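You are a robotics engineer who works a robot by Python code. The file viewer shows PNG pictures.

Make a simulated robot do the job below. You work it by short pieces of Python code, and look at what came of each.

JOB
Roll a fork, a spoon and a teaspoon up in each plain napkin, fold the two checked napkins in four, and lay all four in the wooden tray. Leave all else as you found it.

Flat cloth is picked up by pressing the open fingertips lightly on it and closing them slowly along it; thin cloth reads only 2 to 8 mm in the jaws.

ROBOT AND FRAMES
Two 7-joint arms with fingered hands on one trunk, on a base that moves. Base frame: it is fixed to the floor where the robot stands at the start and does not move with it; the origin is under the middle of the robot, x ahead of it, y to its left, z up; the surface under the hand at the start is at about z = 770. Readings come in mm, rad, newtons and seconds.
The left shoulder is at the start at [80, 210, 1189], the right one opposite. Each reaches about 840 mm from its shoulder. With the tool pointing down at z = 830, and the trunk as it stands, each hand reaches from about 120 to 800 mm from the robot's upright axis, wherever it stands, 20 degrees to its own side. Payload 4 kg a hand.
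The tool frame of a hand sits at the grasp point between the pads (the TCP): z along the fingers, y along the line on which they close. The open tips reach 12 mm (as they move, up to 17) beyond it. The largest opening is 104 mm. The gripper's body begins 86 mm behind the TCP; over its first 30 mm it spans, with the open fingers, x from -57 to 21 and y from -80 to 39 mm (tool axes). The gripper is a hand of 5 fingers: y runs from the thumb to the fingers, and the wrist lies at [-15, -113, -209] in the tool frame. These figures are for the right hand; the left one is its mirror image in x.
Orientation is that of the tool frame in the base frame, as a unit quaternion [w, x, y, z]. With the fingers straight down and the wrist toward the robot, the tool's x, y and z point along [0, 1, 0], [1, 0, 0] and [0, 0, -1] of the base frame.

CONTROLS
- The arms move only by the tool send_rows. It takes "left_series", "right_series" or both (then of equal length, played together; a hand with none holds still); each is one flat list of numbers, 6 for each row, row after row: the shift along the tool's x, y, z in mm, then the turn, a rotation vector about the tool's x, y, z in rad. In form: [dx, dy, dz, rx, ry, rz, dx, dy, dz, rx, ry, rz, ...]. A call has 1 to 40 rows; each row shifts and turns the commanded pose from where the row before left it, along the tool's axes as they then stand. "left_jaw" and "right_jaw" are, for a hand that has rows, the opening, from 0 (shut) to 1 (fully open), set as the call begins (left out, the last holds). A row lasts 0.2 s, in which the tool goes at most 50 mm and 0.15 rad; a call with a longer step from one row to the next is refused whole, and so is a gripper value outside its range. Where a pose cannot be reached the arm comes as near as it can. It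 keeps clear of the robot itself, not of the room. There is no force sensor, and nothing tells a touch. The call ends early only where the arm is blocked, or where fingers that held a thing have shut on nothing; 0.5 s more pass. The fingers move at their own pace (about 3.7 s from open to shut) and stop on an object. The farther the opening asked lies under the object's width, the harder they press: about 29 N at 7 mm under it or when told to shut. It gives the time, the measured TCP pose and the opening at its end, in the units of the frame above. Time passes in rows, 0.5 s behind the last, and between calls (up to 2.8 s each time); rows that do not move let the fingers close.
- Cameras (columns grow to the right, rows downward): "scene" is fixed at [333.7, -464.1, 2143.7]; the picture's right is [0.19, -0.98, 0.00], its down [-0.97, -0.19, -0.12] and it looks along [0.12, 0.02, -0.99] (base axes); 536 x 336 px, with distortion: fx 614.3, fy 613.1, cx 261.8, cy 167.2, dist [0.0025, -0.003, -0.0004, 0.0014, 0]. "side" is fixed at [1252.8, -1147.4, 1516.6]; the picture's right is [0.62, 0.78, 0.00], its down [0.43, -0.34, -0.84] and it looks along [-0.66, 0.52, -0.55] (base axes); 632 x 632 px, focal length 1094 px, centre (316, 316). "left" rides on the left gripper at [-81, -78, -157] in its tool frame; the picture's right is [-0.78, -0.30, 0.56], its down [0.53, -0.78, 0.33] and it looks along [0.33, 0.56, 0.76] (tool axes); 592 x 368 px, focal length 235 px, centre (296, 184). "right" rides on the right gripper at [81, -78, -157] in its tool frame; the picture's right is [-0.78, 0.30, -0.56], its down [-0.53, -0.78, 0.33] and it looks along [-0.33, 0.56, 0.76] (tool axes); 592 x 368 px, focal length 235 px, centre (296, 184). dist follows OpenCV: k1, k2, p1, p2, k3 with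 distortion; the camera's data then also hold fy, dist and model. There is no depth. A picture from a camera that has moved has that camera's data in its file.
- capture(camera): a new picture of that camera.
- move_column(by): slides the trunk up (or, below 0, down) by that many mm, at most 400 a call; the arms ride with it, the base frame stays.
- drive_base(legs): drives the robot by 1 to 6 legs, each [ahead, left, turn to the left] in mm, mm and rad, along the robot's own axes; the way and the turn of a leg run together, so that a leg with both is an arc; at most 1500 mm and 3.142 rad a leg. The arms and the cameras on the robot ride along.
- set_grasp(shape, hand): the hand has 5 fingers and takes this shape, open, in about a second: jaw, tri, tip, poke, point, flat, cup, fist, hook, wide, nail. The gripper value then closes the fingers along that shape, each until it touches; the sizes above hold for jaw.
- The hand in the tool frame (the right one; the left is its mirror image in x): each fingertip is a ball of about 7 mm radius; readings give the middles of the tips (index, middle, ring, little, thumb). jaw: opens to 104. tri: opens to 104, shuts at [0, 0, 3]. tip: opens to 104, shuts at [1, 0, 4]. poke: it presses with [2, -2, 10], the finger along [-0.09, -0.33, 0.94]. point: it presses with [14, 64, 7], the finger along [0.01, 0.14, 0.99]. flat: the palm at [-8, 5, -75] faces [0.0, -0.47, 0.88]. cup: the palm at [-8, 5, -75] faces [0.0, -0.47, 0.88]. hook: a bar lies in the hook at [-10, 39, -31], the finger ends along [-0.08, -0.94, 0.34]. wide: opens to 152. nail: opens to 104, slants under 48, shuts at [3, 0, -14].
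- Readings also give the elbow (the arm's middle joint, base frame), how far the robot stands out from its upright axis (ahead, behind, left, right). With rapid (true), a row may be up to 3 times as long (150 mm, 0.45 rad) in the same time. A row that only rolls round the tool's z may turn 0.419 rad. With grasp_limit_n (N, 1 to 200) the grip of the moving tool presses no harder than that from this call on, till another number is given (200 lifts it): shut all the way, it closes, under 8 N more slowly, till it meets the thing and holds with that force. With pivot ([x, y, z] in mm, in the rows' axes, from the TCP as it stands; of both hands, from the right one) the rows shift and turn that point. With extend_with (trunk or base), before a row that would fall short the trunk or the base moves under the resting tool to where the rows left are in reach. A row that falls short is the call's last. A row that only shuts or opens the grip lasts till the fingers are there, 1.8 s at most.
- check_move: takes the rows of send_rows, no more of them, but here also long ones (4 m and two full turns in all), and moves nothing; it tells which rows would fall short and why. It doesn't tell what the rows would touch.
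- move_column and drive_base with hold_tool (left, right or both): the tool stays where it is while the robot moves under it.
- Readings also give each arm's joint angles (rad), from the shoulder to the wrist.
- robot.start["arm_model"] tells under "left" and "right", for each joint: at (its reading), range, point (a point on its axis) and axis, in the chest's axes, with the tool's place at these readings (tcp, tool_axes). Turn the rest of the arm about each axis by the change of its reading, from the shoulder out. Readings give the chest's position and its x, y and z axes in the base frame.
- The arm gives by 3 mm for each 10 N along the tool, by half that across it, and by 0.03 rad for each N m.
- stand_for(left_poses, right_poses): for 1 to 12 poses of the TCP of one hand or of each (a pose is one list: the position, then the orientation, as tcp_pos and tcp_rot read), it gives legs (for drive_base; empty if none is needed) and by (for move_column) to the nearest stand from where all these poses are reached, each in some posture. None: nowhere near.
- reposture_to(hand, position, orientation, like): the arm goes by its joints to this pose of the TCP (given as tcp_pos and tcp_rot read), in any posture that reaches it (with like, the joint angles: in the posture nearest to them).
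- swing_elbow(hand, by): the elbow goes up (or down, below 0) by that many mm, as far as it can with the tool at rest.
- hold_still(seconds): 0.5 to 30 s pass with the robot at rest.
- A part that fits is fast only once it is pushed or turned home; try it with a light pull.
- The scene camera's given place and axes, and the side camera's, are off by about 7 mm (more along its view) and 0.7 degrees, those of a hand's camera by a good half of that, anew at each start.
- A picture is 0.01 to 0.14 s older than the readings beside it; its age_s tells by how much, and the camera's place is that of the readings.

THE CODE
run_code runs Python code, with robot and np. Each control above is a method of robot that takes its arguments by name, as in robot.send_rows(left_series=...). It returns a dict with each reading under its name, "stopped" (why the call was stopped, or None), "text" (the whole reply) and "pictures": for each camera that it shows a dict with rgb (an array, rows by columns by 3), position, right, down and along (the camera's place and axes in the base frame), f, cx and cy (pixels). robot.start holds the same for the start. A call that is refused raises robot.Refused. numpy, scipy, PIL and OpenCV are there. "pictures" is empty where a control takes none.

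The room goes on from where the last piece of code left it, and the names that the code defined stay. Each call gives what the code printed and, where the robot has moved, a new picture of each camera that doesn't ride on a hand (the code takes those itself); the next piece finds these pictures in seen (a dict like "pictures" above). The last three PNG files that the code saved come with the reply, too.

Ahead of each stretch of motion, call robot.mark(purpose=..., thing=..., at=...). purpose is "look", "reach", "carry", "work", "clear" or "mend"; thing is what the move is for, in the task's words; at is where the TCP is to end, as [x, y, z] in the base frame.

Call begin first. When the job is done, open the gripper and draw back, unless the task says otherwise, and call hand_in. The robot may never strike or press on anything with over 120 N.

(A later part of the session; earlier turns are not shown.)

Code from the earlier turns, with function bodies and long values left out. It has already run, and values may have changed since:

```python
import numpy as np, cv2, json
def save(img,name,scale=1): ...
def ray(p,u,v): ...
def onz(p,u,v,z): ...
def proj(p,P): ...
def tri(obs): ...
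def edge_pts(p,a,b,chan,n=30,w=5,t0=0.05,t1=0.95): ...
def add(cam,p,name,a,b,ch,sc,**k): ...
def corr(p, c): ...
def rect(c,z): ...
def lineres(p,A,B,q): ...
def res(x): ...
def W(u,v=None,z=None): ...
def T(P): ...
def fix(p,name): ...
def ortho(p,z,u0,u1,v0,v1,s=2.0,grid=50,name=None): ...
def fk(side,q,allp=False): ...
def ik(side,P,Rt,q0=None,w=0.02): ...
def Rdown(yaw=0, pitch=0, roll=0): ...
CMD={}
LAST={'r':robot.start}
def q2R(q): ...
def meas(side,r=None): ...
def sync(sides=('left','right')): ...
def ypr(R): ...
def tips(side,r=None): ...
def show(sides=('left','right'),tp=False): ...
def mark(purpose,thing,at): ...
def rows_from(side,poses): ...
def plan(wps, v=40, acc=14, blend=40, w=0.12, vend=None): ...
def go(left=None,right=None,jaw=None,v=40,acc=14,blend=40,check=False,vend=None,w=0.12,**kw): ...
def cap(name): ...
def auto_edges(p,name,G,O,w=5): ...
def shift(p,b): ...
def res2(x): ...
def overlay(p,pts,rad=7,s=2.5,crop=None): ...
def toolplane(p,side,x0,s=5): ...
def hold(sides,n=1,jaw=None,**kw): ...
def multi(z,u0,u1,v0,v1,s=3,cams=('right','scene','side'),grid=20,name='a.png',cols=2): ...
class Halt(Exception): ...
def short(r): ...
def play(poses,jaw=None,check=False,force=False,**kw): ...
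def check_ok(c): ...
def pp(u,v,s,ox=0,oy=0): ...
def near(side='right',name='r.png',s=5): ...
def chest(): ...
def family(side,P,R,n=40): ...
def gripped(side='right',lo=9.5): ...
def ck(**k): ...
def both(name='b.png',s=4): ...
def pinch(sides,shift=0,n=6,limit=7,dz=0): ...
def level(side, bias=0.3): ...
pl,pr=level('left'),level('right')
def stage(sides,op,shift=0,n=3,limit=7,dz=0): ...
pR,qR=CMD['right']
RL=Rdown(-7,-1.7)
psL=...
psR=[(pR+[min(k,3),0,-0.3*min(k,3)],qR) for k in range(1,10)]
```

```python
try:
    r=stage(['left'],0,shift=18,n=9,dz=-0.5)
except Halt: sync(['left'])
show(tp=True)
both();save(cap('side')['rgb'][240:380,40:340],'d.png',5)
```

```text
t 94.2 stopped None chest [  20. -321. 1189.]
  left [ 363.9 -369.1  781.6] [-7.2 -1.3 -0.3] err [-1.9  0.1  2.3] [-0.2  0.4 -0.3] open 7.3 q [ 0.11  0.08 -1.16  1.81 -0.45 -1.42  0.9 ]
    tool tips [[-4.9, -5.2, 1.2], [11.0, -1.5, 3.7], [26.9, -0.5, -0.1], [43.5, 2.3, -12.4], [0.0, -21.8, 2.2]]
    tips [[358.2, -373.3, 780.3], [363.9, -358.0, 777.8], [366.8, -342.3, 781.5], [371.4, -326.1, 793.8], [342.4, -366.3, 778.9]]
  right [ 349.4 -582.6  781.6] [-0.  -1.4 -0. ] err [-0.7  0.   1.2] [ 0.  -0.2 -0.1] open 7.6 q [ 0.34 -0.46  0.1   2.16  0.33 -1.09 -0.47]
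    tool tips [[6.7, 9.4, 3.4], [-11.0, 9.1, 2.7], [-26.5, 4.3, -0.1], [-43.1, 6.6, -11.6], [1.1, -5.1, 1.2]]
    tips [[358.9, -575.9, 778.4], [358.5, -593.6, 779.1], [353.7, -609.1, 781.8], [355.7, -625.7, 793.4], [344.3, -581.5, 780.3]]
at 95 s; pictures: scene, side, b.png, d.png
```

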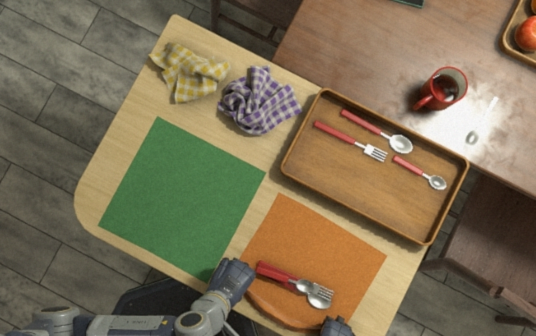

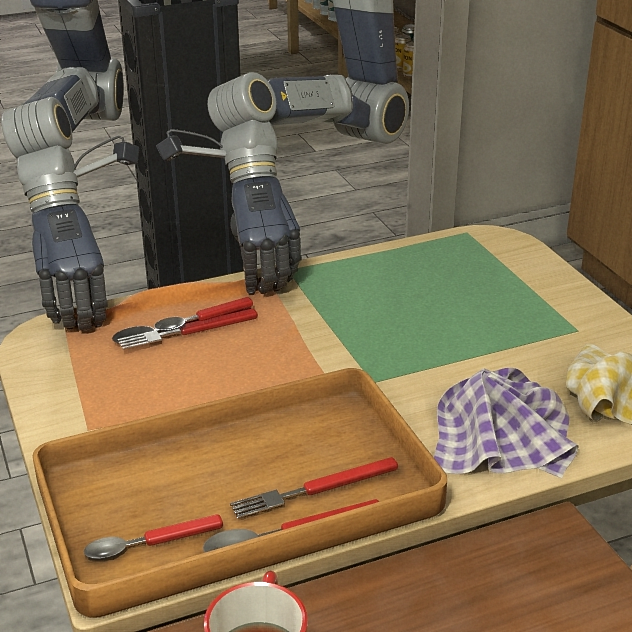

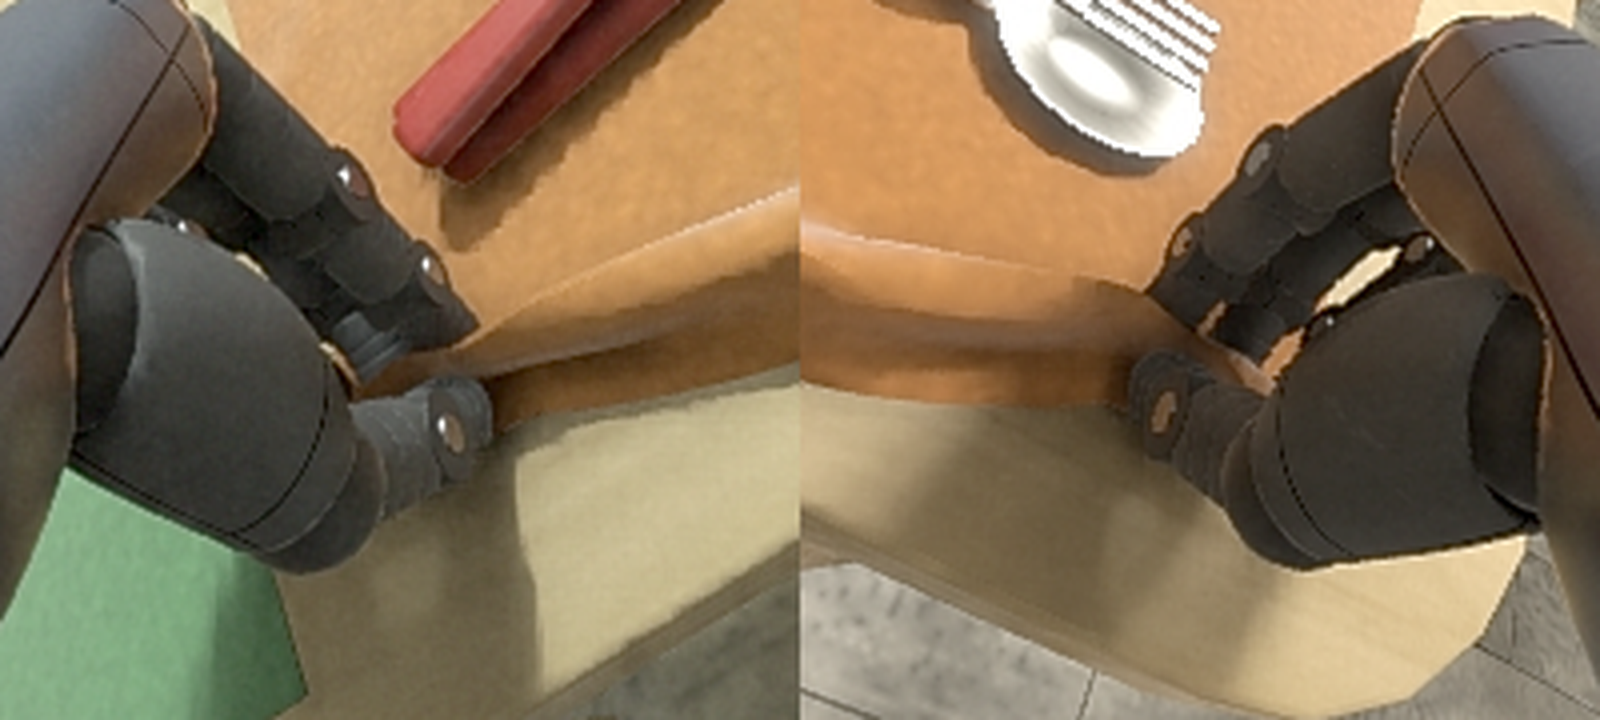

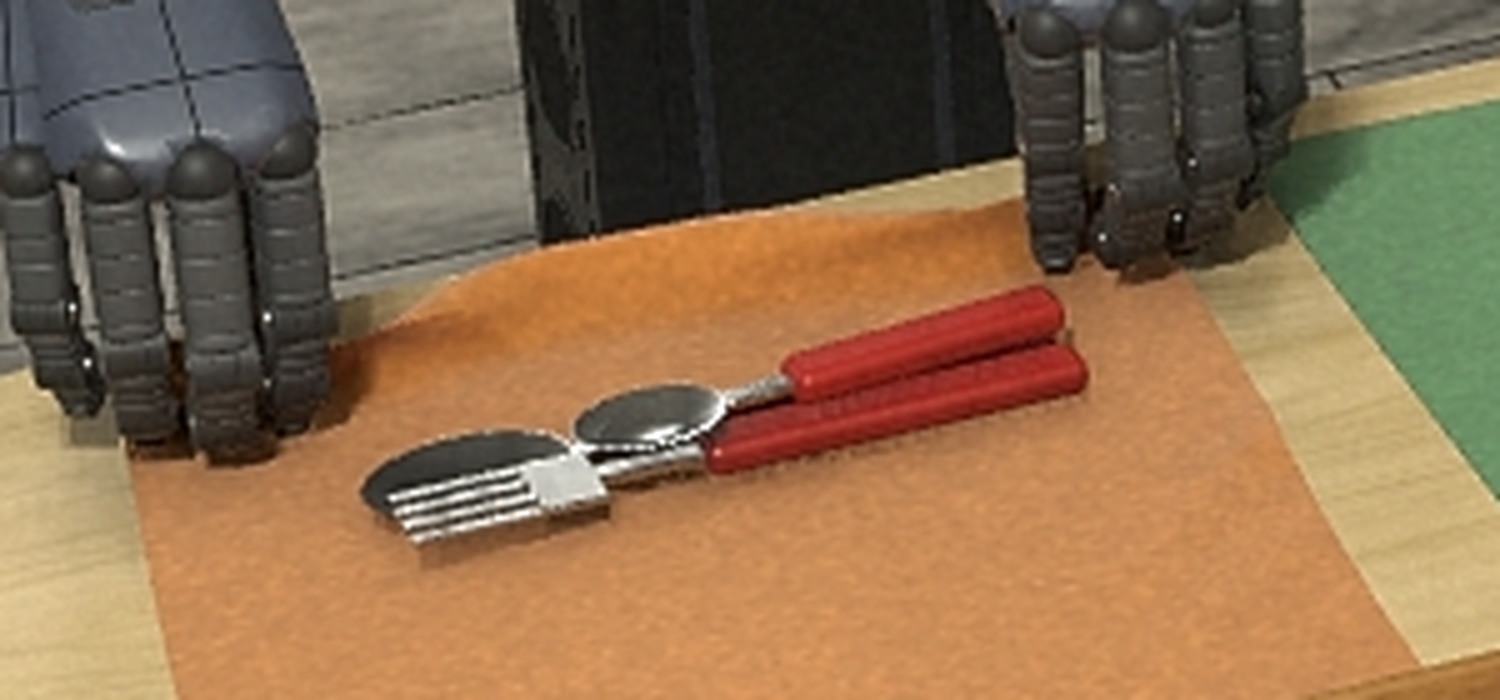

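```python
show(tp=True); print({s:(CMD[s][0].round(1),ypr(CMD[s][1])) for s in CMD})
ortho(cap('scene'),776,280,620,-680,-300,2.5,name='b.png',grid=20);
multi(772,270,470,-660,-300,2.2,cams=('left','right'),cols=2)
```

```text
t 94.2 stopped None chest [  20. -321. 1189.]
  left [ 363.9 -369.1  781.6] [-7.2 -1.3 -0.3] err [-1.9  0.1  2.3] [-0.2  0.4 -0.3] open 7.3 q [ 0.11  0.08 -1.16  1.81 -0.45 -1.42  0.9 ]
    tool tips [[-4.9, -5.2, 1.2], [11.0, -1.5, 3.7], [26.9, -0.5, -0.1], [43.5, 2.3, -12.4], [0.0, -21.8, 2.2]]
    tips [[358.2, -373.3, 780.3], [363.9, -358.0, 777.8], [366.8, -342.3, 781.5], [371.4, -326.1, 793.8], [342.4, -366.3, 778.9]]
  right [ 349.4 -582.6  781.6] [-0.  -1.4 -0. ] err [-0.7  0.   1.2] [ 0.  -0.2 -0.1] open 7.6 q [ 0.34 -0.46  0.1   2.16  0.33 -1.09 -0.47]
    tool tips [[6.7, 9.4, 3.4], [-11.0, 9.1, 2.7], [-26.5, 4.3, -0.1], [-43.1, 6.6, -11.6], [1.1, -5.1, 1.2]]
    tips [[358.9, -575.9, 778.4], [358.5, -593.6, 779.1], [353.7, -609.1, 781.8], [355.7, -625.7, 793.4], [344.3, -581.5, 780.3]]
{'left': (array([ 365.9, -369.2,  779.3]), array([-7. , -1.7,  0. ])), 'right': (array([ 350.1, -582.7,  780.4]), array([-0. , -1.2,  0.1]))}
at 95 s; pictures: b.png, a.png
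```

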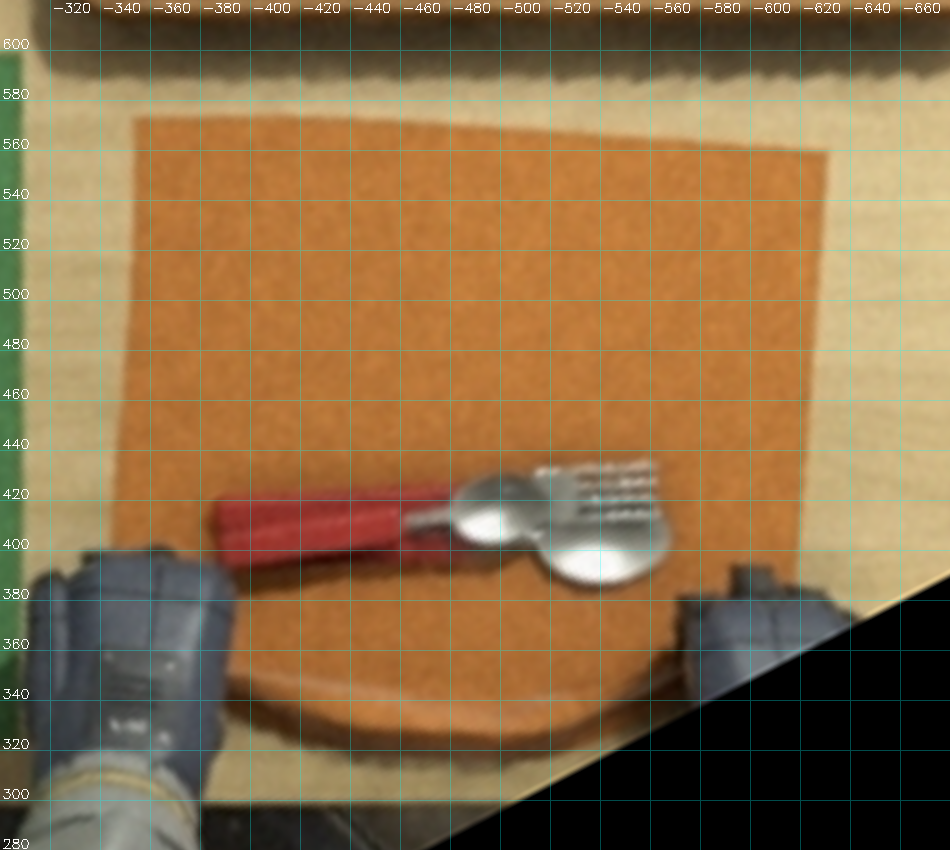

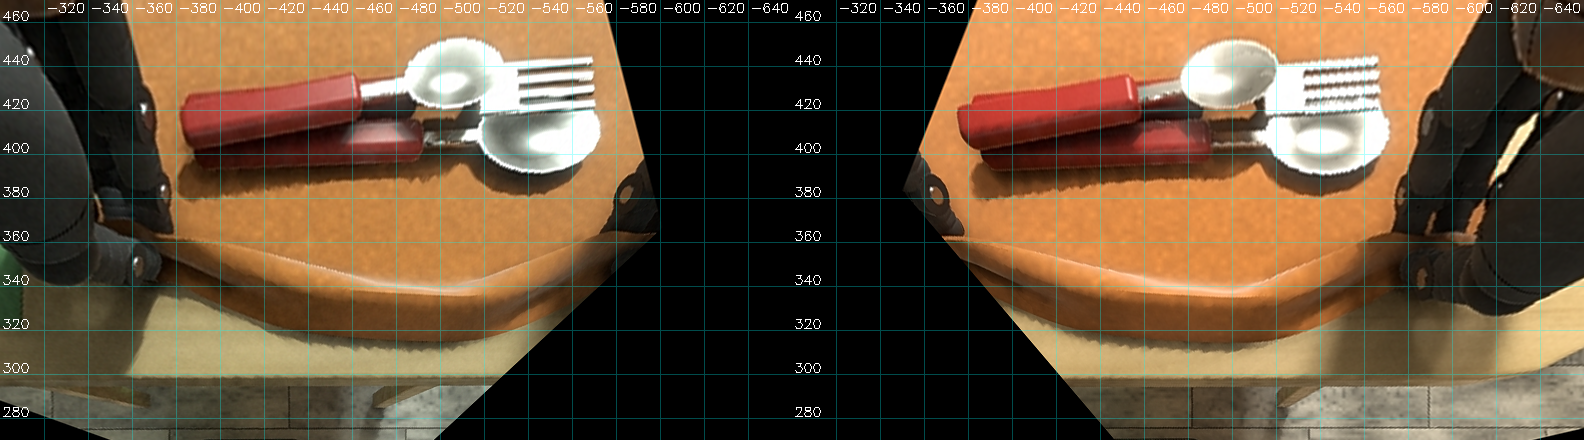

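```python
mark('work','orange napkin',[415,-584,812])
r=go(left=[((366,-368,803),Rdown(-6,0)),((392,-366,822),Rdown(-5,10)),((422,-365,816),Rdown(-4,20))],
     right=[((352,-583,803),Rdown(1,0)),((382,-585,822),Rdown(2,10)),((414,-586,814),Rdown(3,20))],v=10,acc=4,blend=18,w=0.07)
show(tp=True)
def look(z=785,u0=280,u1=620,v0=-680,v1=-300,crop=(40,240,340,400)):
    ortho(cap('scene'),z,u0,u1,v0,v1,2.2,name='a.png',grid=20)
    save(cap('side')['rgb'][crop[1]:crop[3],crop[0]:crop[2]],'d.png',4)
    save(np.hstack([cap('left')['rgb'],cap('right')['rgb']]),'b.png',1.35)
look()
```

```text
t 97.3 stopped None chest [  23. -321. 1190.]
  left [ 421.3 -365.2  814.5] [-4.3 20.2 -0.2] err [-0.7 -0.2 -1.5] [-0.3  0.2 -0.2] open 2.6 q [-0.08  0.57 -0.87  1.56  0.22 -1.74  0.89]
    tool tips [[-4.7, -3.5, 1.9], [10.5, -3.3, 2.8], [26.9, -0.5, -0.1], [43.5, 2.3, -12.4], [-0.1, -16.8, 1.2]]
    tips [[417.1, -369.6, 813.9], [418.1, -354.4, 813.0], [422.9, -338.3, 814.7], [431.0, -322.2, 825.2], [405.2, -364.1, 819.2]]
  right [ 413.7 -585.8  813.9] [ 2.9 20.2 -0.1] err [-0.3  0.2 -0.1] [-0.1  0.2 -0.1] open 7.2 q [ 0.24  0.17  0.03  1.9   0.08 -1.78 -0.28]
    tool tips [[6.7, 9.4, 3.4], [-11.0, 9.1, 2.7], [-26.5, 4.3, -0.1], [-43.1, 6.6, -11.6], [1.1, -5.1, 1.2]]
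    tips [[421.0, -578.7, 807.4], [421.9, -596.4, 808.2], [419.2, -612.0, 812.6], [426.1, -628.3, 822.6], [408.5, -584.9, 814.5]]
at 97 s; pictures: scene, side, a.png, d.png, b.png
```

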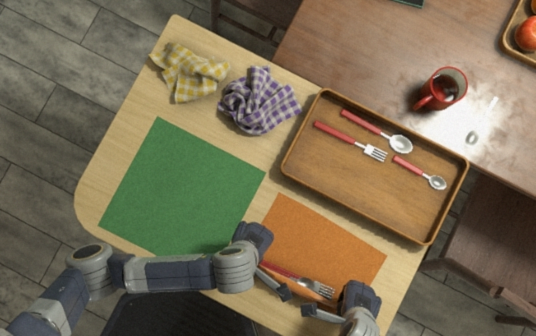

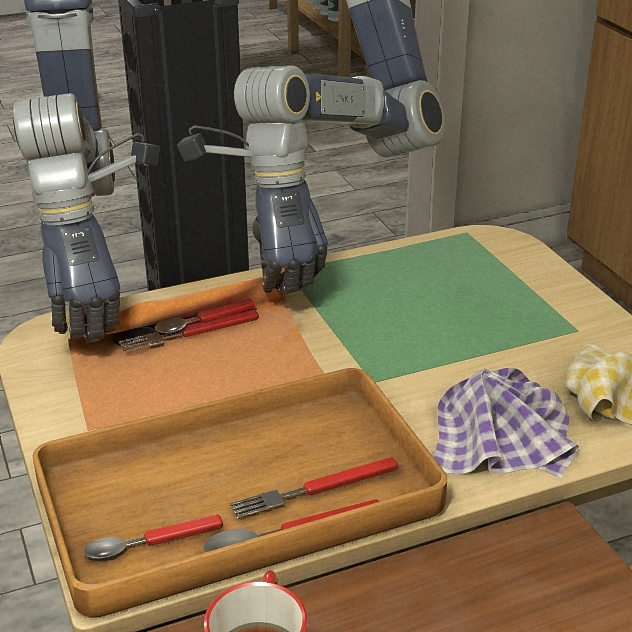

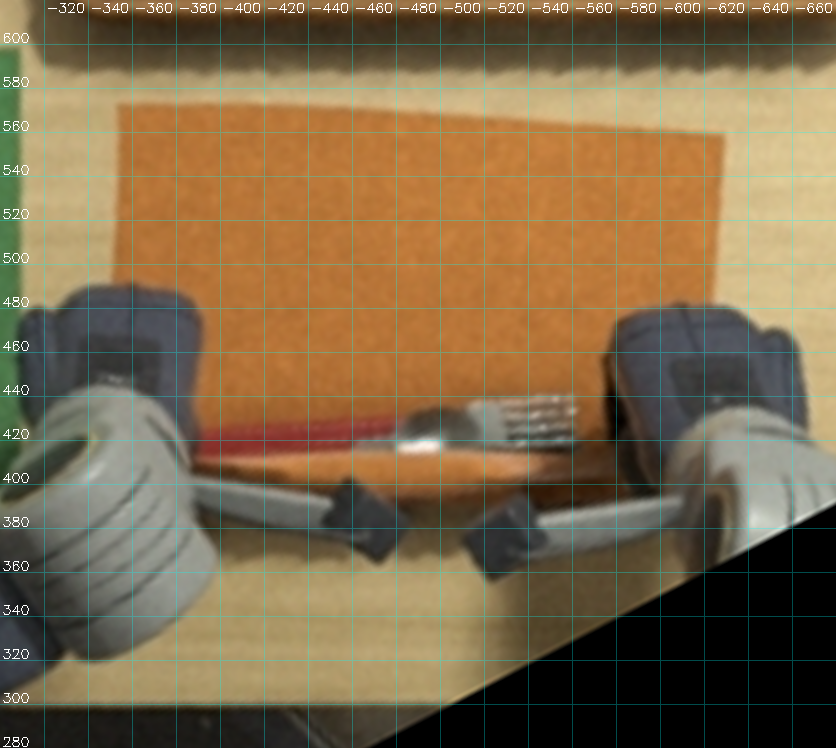

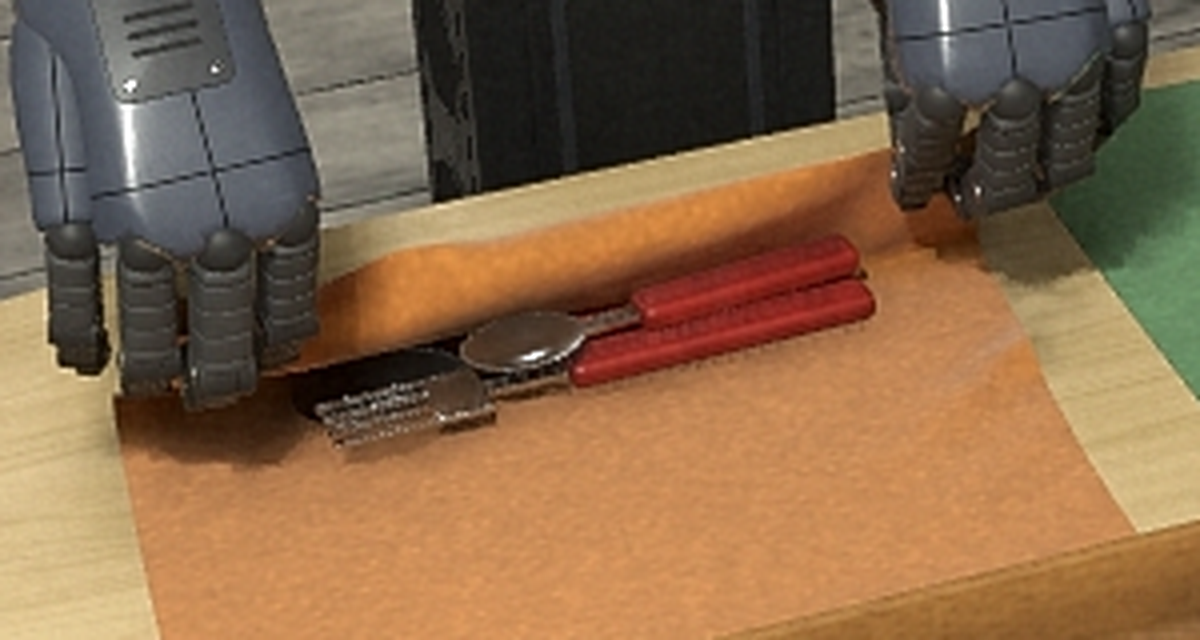

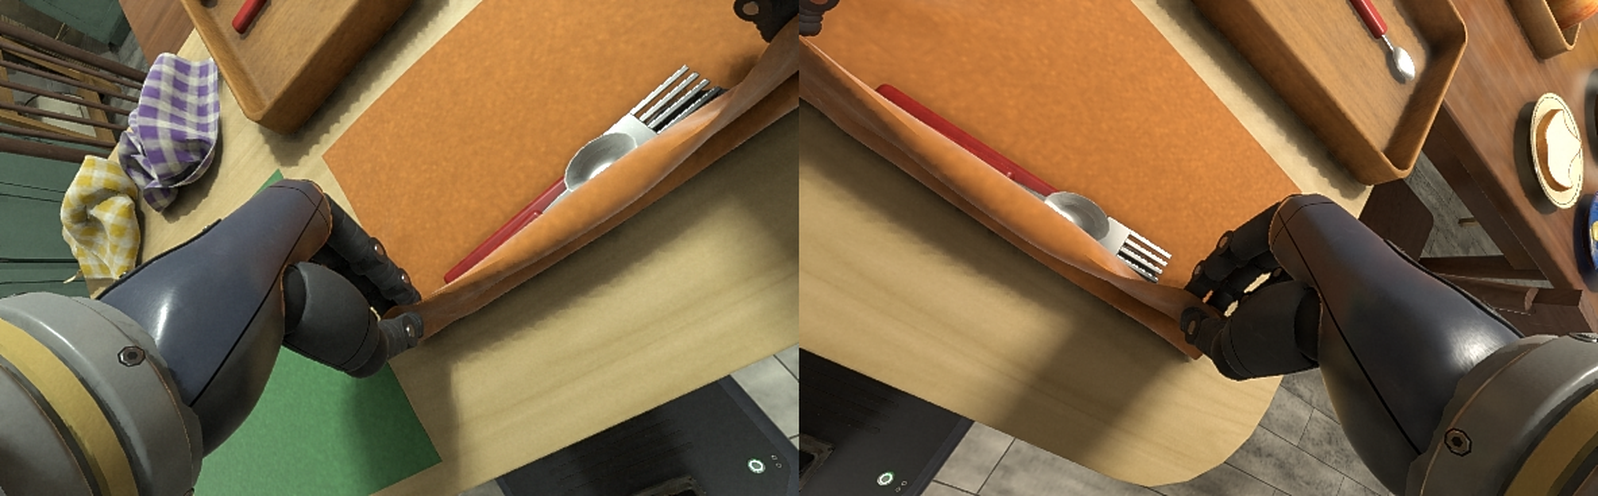

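```python
mark('work','orange napkin',[444,-587,803])
r=go(left=[((440,-364,812),Rdown(-4,26)),((451,-364,803),Rdown(-4,30))],
     right=[((432,-587,811),Rdown(3,26)),((444,-587,803),Rdown(3,30))],v=8,acc=4,blend=8,w=0.06)
show(tp=True);look()
```

```text
t 98.9 stopped None chest [  23. -322. 1190.]
  left [ 450.2 -364.4  801.5] [-4.1 30.  -0. ] err [-0.8 -0.4 -1.5] [-0.1  0.  -0. ] open 2.6 q [-0.14  0.7  -0.77  1.3   0.39 -1.73  0.8 ]
    tool tips [[-4.7, -3.5, 1.9], [10.5, -3.3, 2.8], [26.9, -0.5, -0.1], [43.5, 2.3, -12.4], [-0.1, -16.8, 1.2]]
    tips [[445.9, -368.8, 801.6], [446.7, -353.6, 800.7], [451.7, -337.5, 801.8], [461.4, -321.6, 811.1], [435.0, -363.4, 808.9]]
  right [ 443.4 -586.8  802.9] [ 3. 30. -0.] err [-0.6  0.2 -0.1] [ 0.  0. -0.] open 7.0 q [ 0.21  0.36  0.    1.63  0.03 -1.87 -0.24]
    tool tips [[6.7, 9.4, 3.4], [-10.9, 7.2, 3.4], [-26.5, 4.3, -0.1], [-43.1, 6.6, -11.6], [1.1, -5.1, 1.2]]
    tips [[449.5, -579.8, 795.3], [448.5, -597.5, 796.4], [448.6, -613.1, 800.8], [457.2, -629.3, 809.6], [438.3, -586.0, 804.4]]
at 99 s; pictures: scene, side, a.png, d.png, b.png
```

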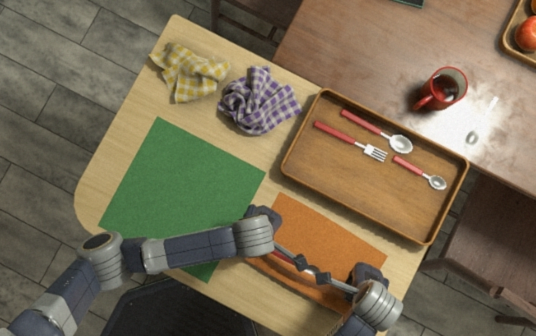

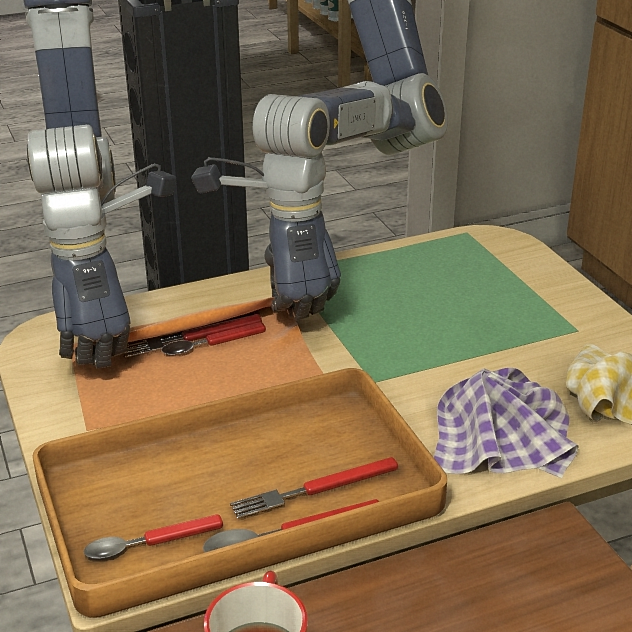

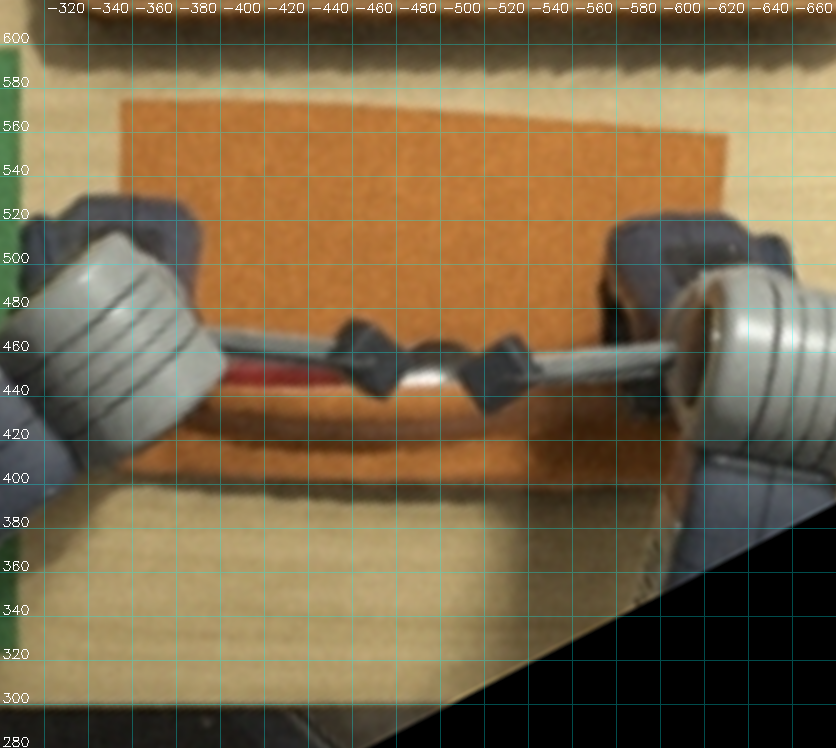

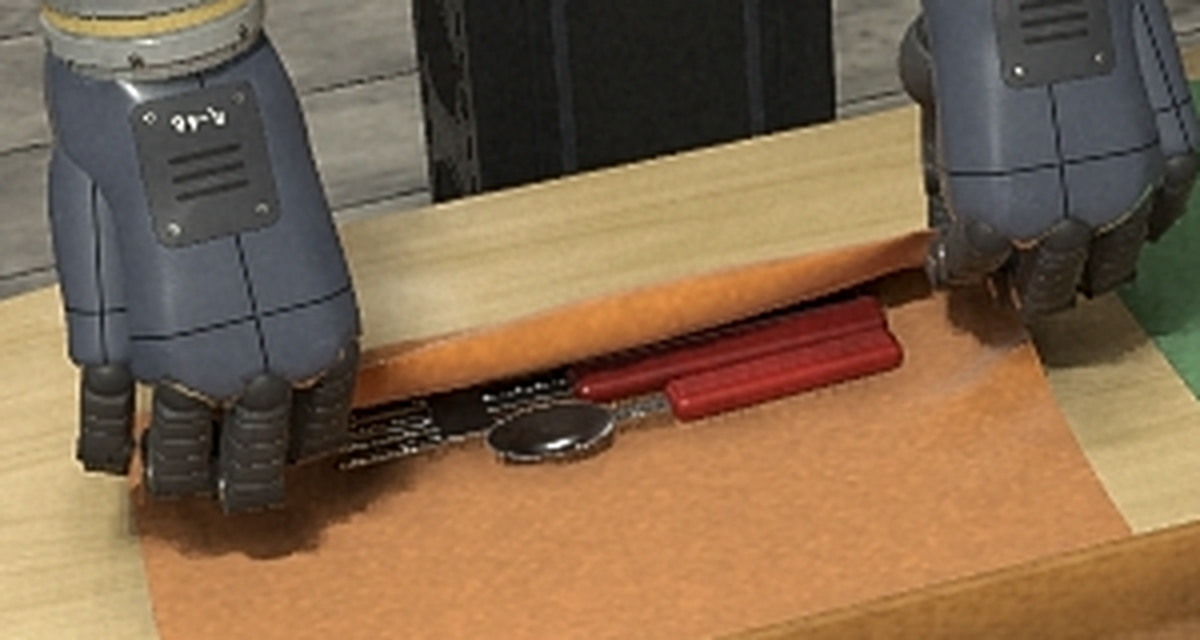

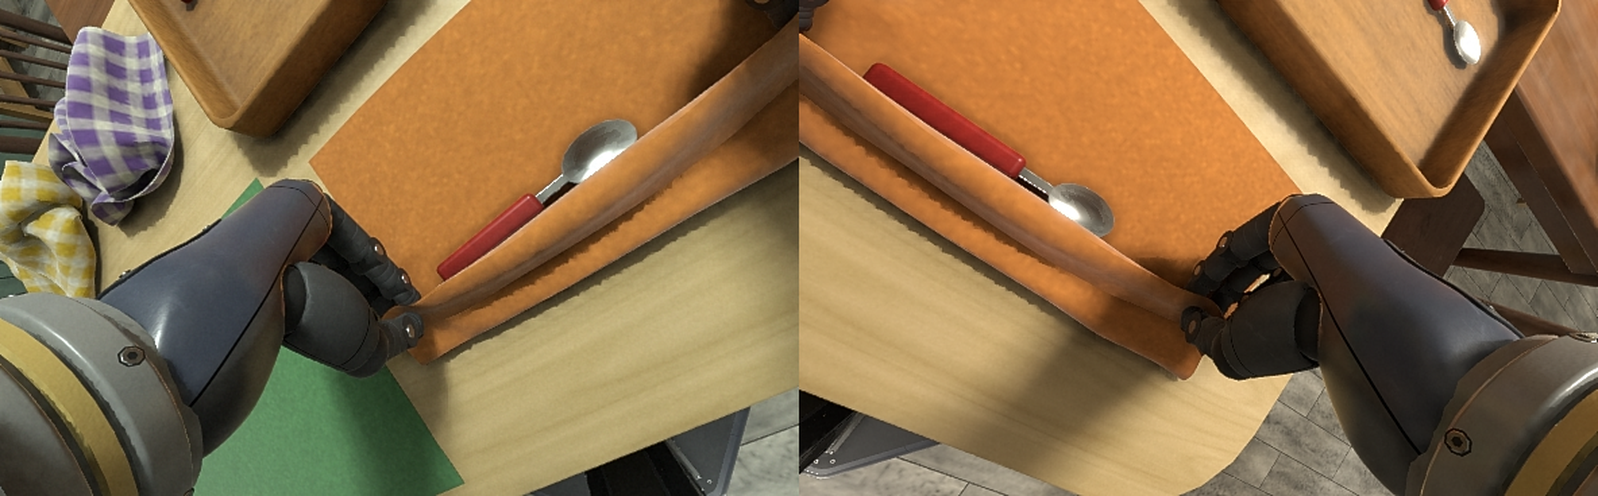

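```python
mark('clear','orange napkin',[490,-587,830])
pL,qL=CMD['left'];pR,qR=CMD['right']
d=[(3,0,0),(6,0,1),(8,0,2),(10,0,3),(12,0,4),(14,0,5),(18,0,6),(24,0,7),(32,0,9),(40,0,13)]
r=play({'left':[(pL+np.array(a),qL) for a in d],'right':[(pR+np.array(a),qR) for a in d]},jaw={'left':50,'right':50})
show(tp=True);look()
```

```text
t 101.5 stopped None chest [  23. -322. 1190.]
  left [ 490.2 -364.2  815. ] [-4.1 29.9  0.1] err [-0.8 -0.2 -1. ] [-0.1 -0.1  0.1] open 48.7 q [-0.16  0.82 -0.73  1.15  0.43 -1.7   0.74]
    tool tips [[-6.5, 32.0, 4.8], [10.6, 31.9, 4.4], [26.2, 32.7, -0.8], [42.3, 34.1, -12.3], [0.3, -32.4, 3.3]]
    tips [[515.0, -372.5, 794.9], [516.4, -355.4, 795.3], [520.8, -340.1, 799.4], [528.8, -324.6, 808.7], [460.6, -361.8, 828.3]]
  right [ 483.1 -587.   816.3] [ 3.  29.9  0. ] err [-0.9 -0.   0.3] [ 0.  -0.1  0. ] open 48.6 q [ 0.19  0.5  -0.    1.49  0.03 -1.86 -0.22]
    tool tips [[6.3, 31.8, 4.3], [-10.8, 32.1, 3.6], [-28.0, 31.8, 0.9], [-42.8, 33.2, -11.7], [0.2, -33.9, 3.4]]
    tips [[508.2, -579.4, 796.7], [509.7, -596.5, 797.2], [511.7, -613.6, 799.7], [520.0, -628.0, 809.9], [452.1, -588.5, 830.2]]
at 102 s; pictures: scene, side, a.png, d.png, b.png
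```

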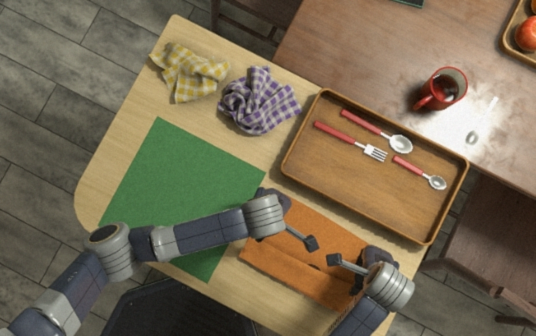

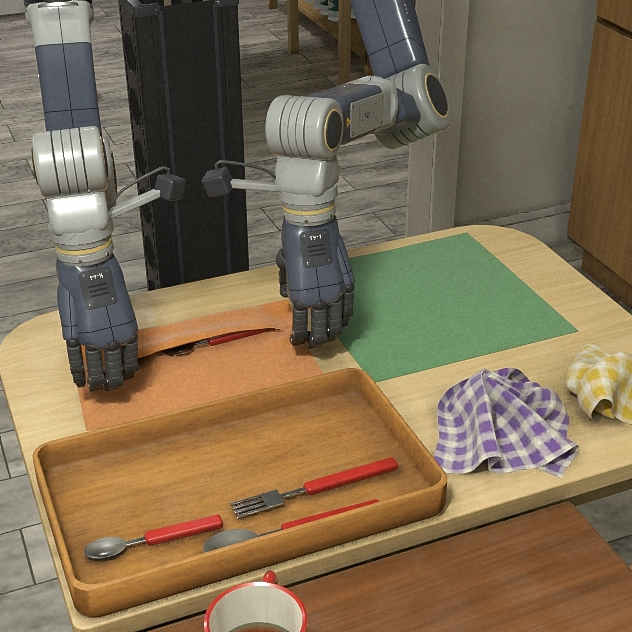

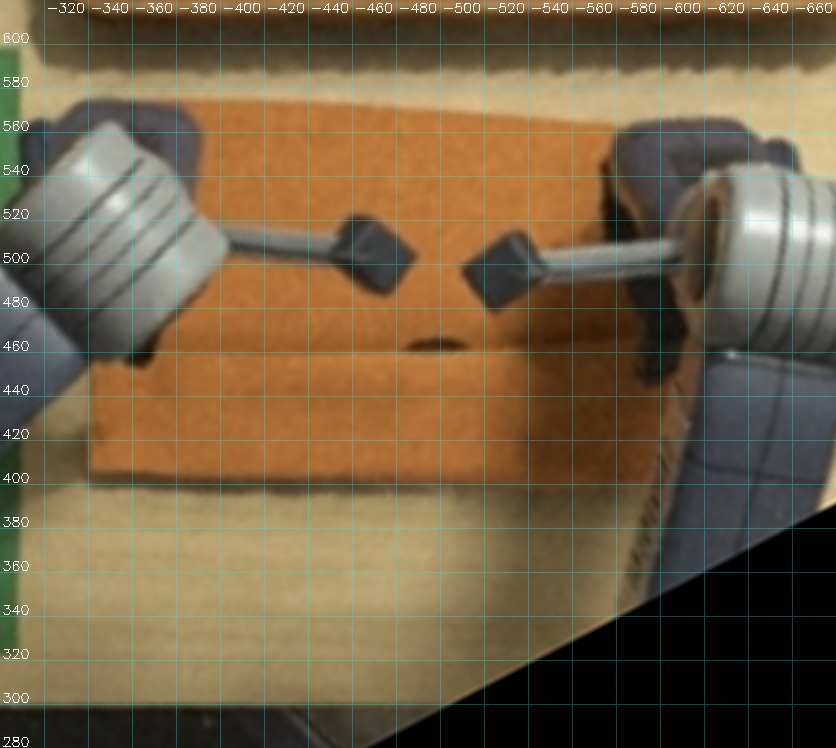

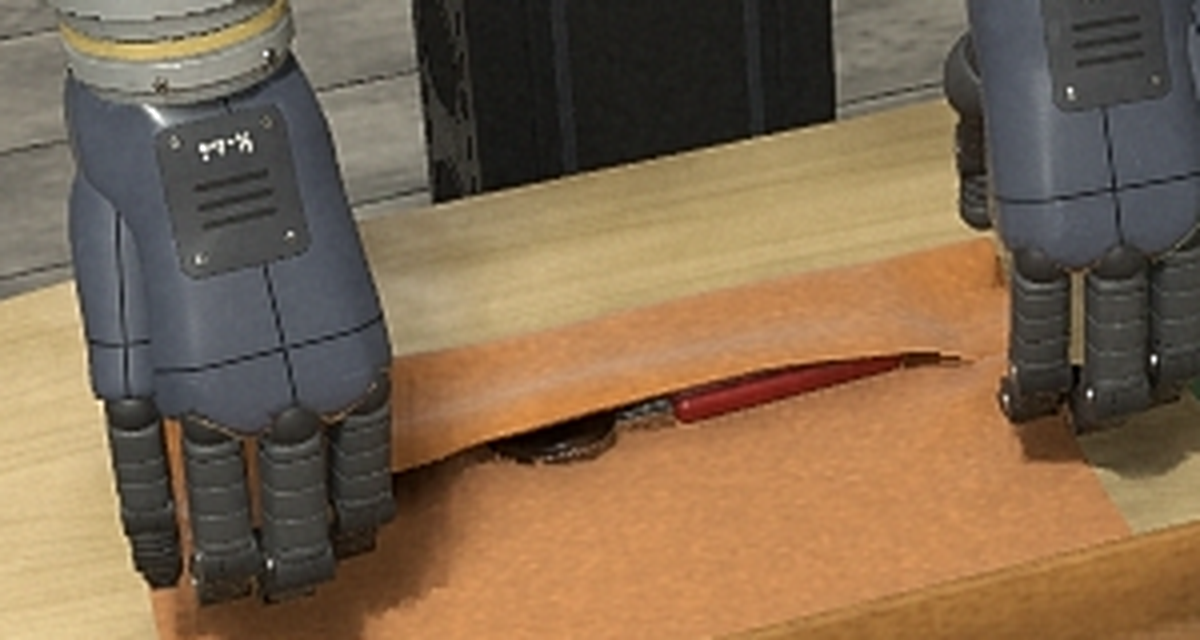

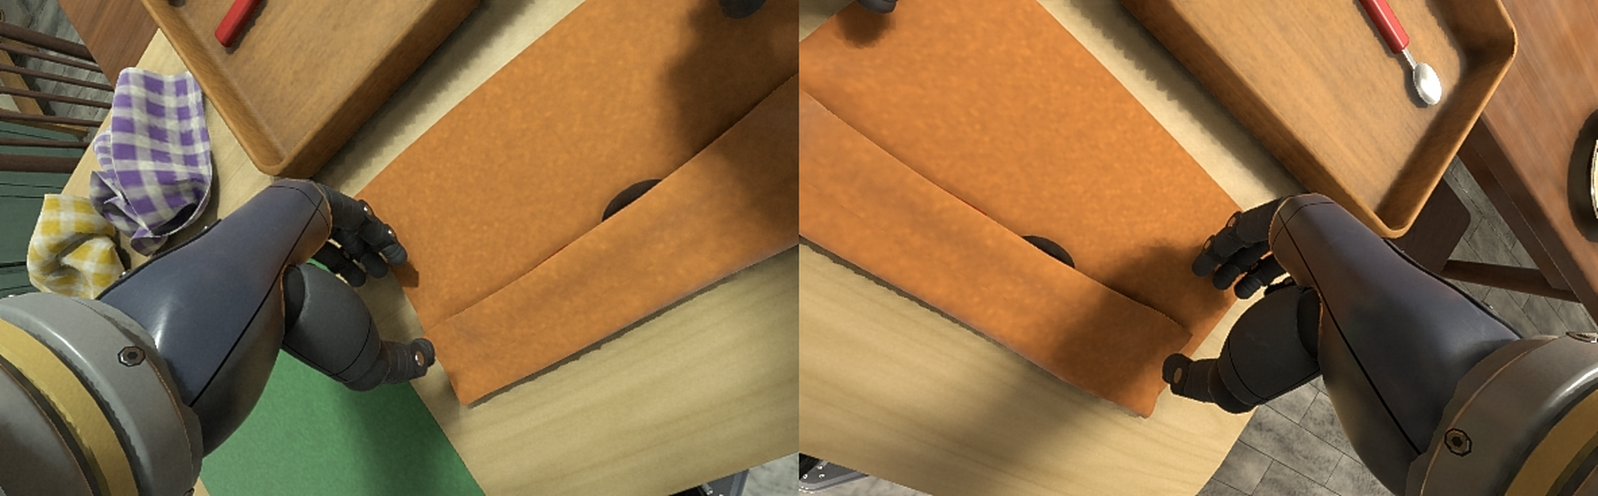

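```python
sync()
RL=Rdown(-5,-1.2);RR=Rdown(0,-1.2)
mark('reach','orange napkin',[524,-598,796])
r=go(left=[((510,-372,822),Rdown(-4,14)),((537,-383,796),RL)],right=[((500,-592,822),Rdown(2,14)),((524,-598,796),RR)],v=14,acc=6,blend=15,vend=4,w=0.1)
show(tp=True)
multi(771.5,440,620,-660,-320,2.5,cams=('left','right'),cols=2)
```

```text
t 103.5 stopped None chest [  23. -322. 1190.]
  left [ 537.1 -382.9  795.8] [-5.2 -0.8 -0.1] err [ 0.1  0.1 -0.2] [-0.2  0.4 -0.1] open 48.8 q [-0.08  0.63 -0.93  1.34 -0.02 -1.31  0.92]
    tool tips [[-6.5, 32.0, 4.8], [10.6, 31.9, 4.4], [26.2, 32.7, -0.8], [42.3, 34.1, -12.3], [0.3, -32.4, 3.3]]
    tips [[568.4, -392.3, 791.4], [569.9, -375.2, 791.8], [572.0, -359.7, 797.0], [574.7, -343.8, 808.5], [504.9, -379.6, 792.1]]
  right [ 524.4 -598.4  796.2] [-0.  -0.9 -0.1] err [ 0.4 -0.4  0.2] [ 0.   0.3 -0.1] open 48.6 q [ 0.22  0.19  0.06  1.7   0.17 -1.25 -0.28]
    tool tips [[6.3, 31.8, 4.3], [-10.8, 32.1, 3.6], [-28.0, 33.6, 0.6], [-42.8, 33.2, -11.7], [0.2, -33.9, 3.4]]
    tips [[556.3, -592.1, 792.4], [556.6, -609.2, 793.1], [558.0, -626.4, 796.2], [557.4, -641.2, 808.5], [490.6, -598.1, 792.3]]
at 104 s; pictures: scene, side, a.png
```

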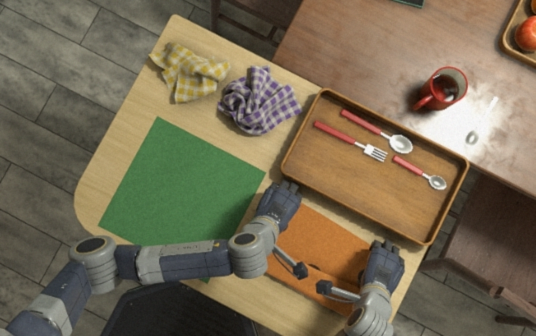

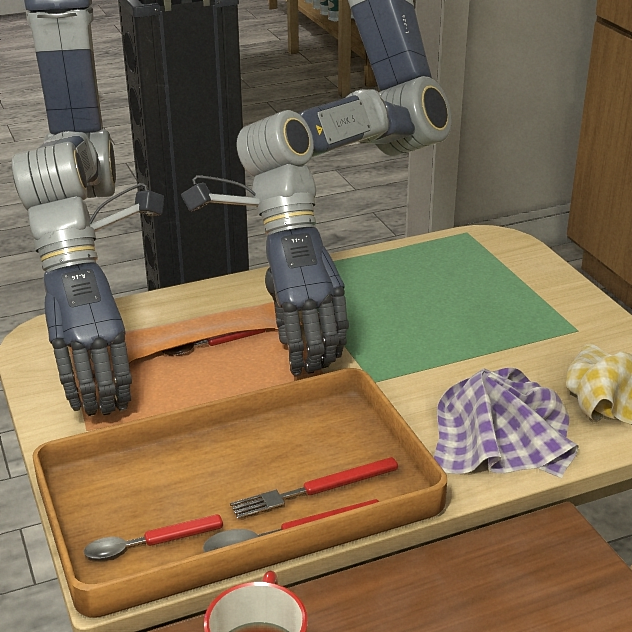

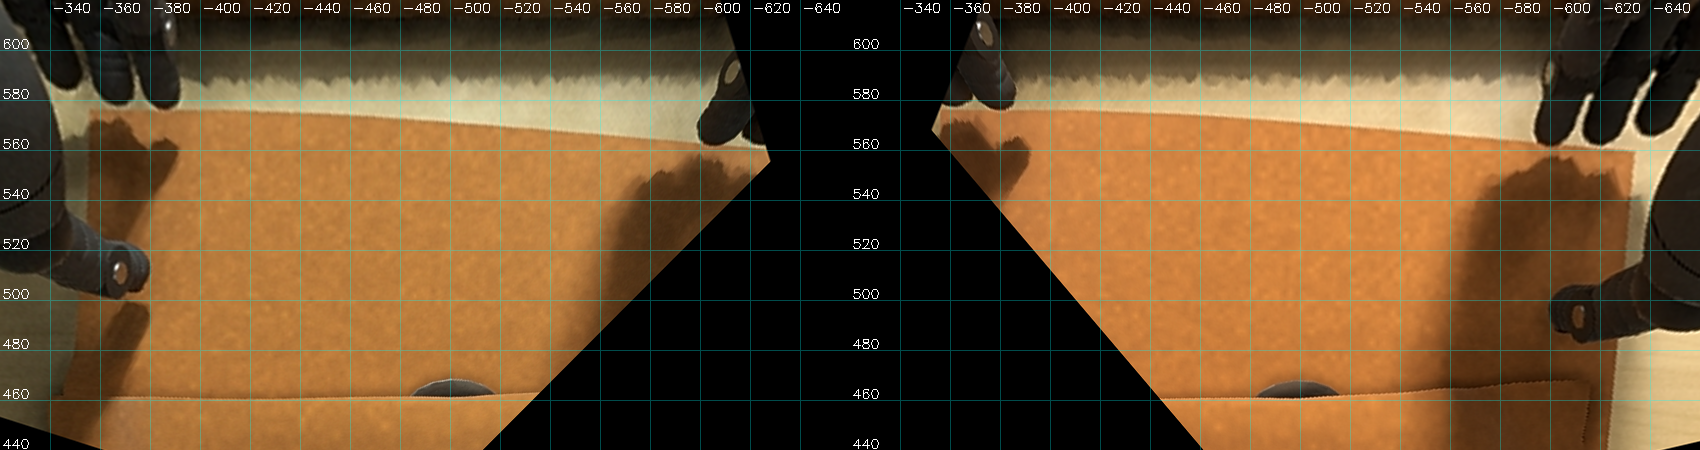

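```python
sync()
r=go(left=[((538.5,-384,780),Rdown(-5,-1.3))],right=[((526,-598,780.2),Rdown(0,-1.0))],v=7,acc=5,vend=2.5);show(tp=True)
mark('work','orange napkin',[512,-598,780])
try: r=stage(['left','right'],0,shift=-14,n=10,dz=-0.5)
except Halt: sync()
show(tp=True);both();save(cap('side')['rgb'][270:430,40:380],'d.png',4)
```

```text
t 104.5 stopped None chest [  21. -321. 1190.]
  left [ 538.3 -383.9  782.5] [-4.6 -1.7 -0. ] err [-0.2  0.1  2.5] [ 0.4 -0.4 -0. ] open 49.1 q [-0.09  0.61 -0.94  1.3  -0.05 -1.26  0.96]
    tool tips [[-6.5, 32.0, 4.8], [10.6, 31.9, 4.4], [26.2, 32.7, -0.8], [42.3, 34.1, -12.3], [0.3, -32.4, 3.3]]
    tips [[569.8, -392.9, 778.6], [571.1, -375.8, 779.0], [572.9, -360.3, 784.2], [575.3, -344.4, 795.8], [506.1, -381.0, 778.3]]
  right [ 525.6 -597.1  782.9] [ 0.1 -1.2  0.3] err [-0.4  0.9  2.7] [ 0.1 -0.2  0.3] open 49.2 q [ 0.22  0.18  0.06  1.67  0.18 -1.2  -0.28]
    tool tips [[6.3, 31.8, 4.3], [-10.8, 32.1, 3.6], [-28.0, 33.6, 0.6], [-42.8, 33.2, -11.7], [0.2, -33.9, 3.4]]
    tips [[557.5, -590.7, 779.3], [557.8, -607.8, 779.9], [559.3, -625.0, 782.9], [558.7, -639.9, 795.1], [491.8, -596.9, 778.8]]
t 107.0 stopped None chest [  21. -321. 1190.]
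  left [ 524.4 -383.8  783. ] [-4.7 -1.6 -0.1] err [-0.1 -1.   3.5] [ 0.3 -0.3 -0.1] open 0.0 q [-0.08  0.58 -0.95  1.35 -0.08 -1.29  0.96]
    tool tips [[-5.2, 1.8, 3.1], [11.1, -1.5, 4.3], [26.7, 0.0, 0.6], [43.1, 1.9, -12.0], [0.3, -9.5, 4.9]]
    tips [[525.9, -389.2, 780.0], [524.0, -372.7, 778.6], [526.7, -357.2, 782.3], [529.6, -341.0, 795.0], [515.1, -382.8, 777.8]]
  right [ 512.9 -597.1  783.5] [ 0.1 -1.3  0.2] err [0.9 0.9 3.8] [ 0.1 -0.3  0.2] open 0.0 q [ 0.23  0.13  0.06  1.71  0.18 -1.2  -0.3 ]
    tool tips [[7.4, 1.8, 3.9], [-10.7, -0.1, 5.1], [-27.2, -0.4, 0.6], [-42.4, 1.9, -13.0], [1.1, -11.2, 4.2]]
    tips [[514.8, -589.7, 779.7], [513.0, -607.8, 778.4], [512.6, -624.3, 782.8], [514.6, -639.6, 796.4], [501.8, -596.0, 779.1]]
at 107 s; pictures: scene, side, b.png, d.png
```

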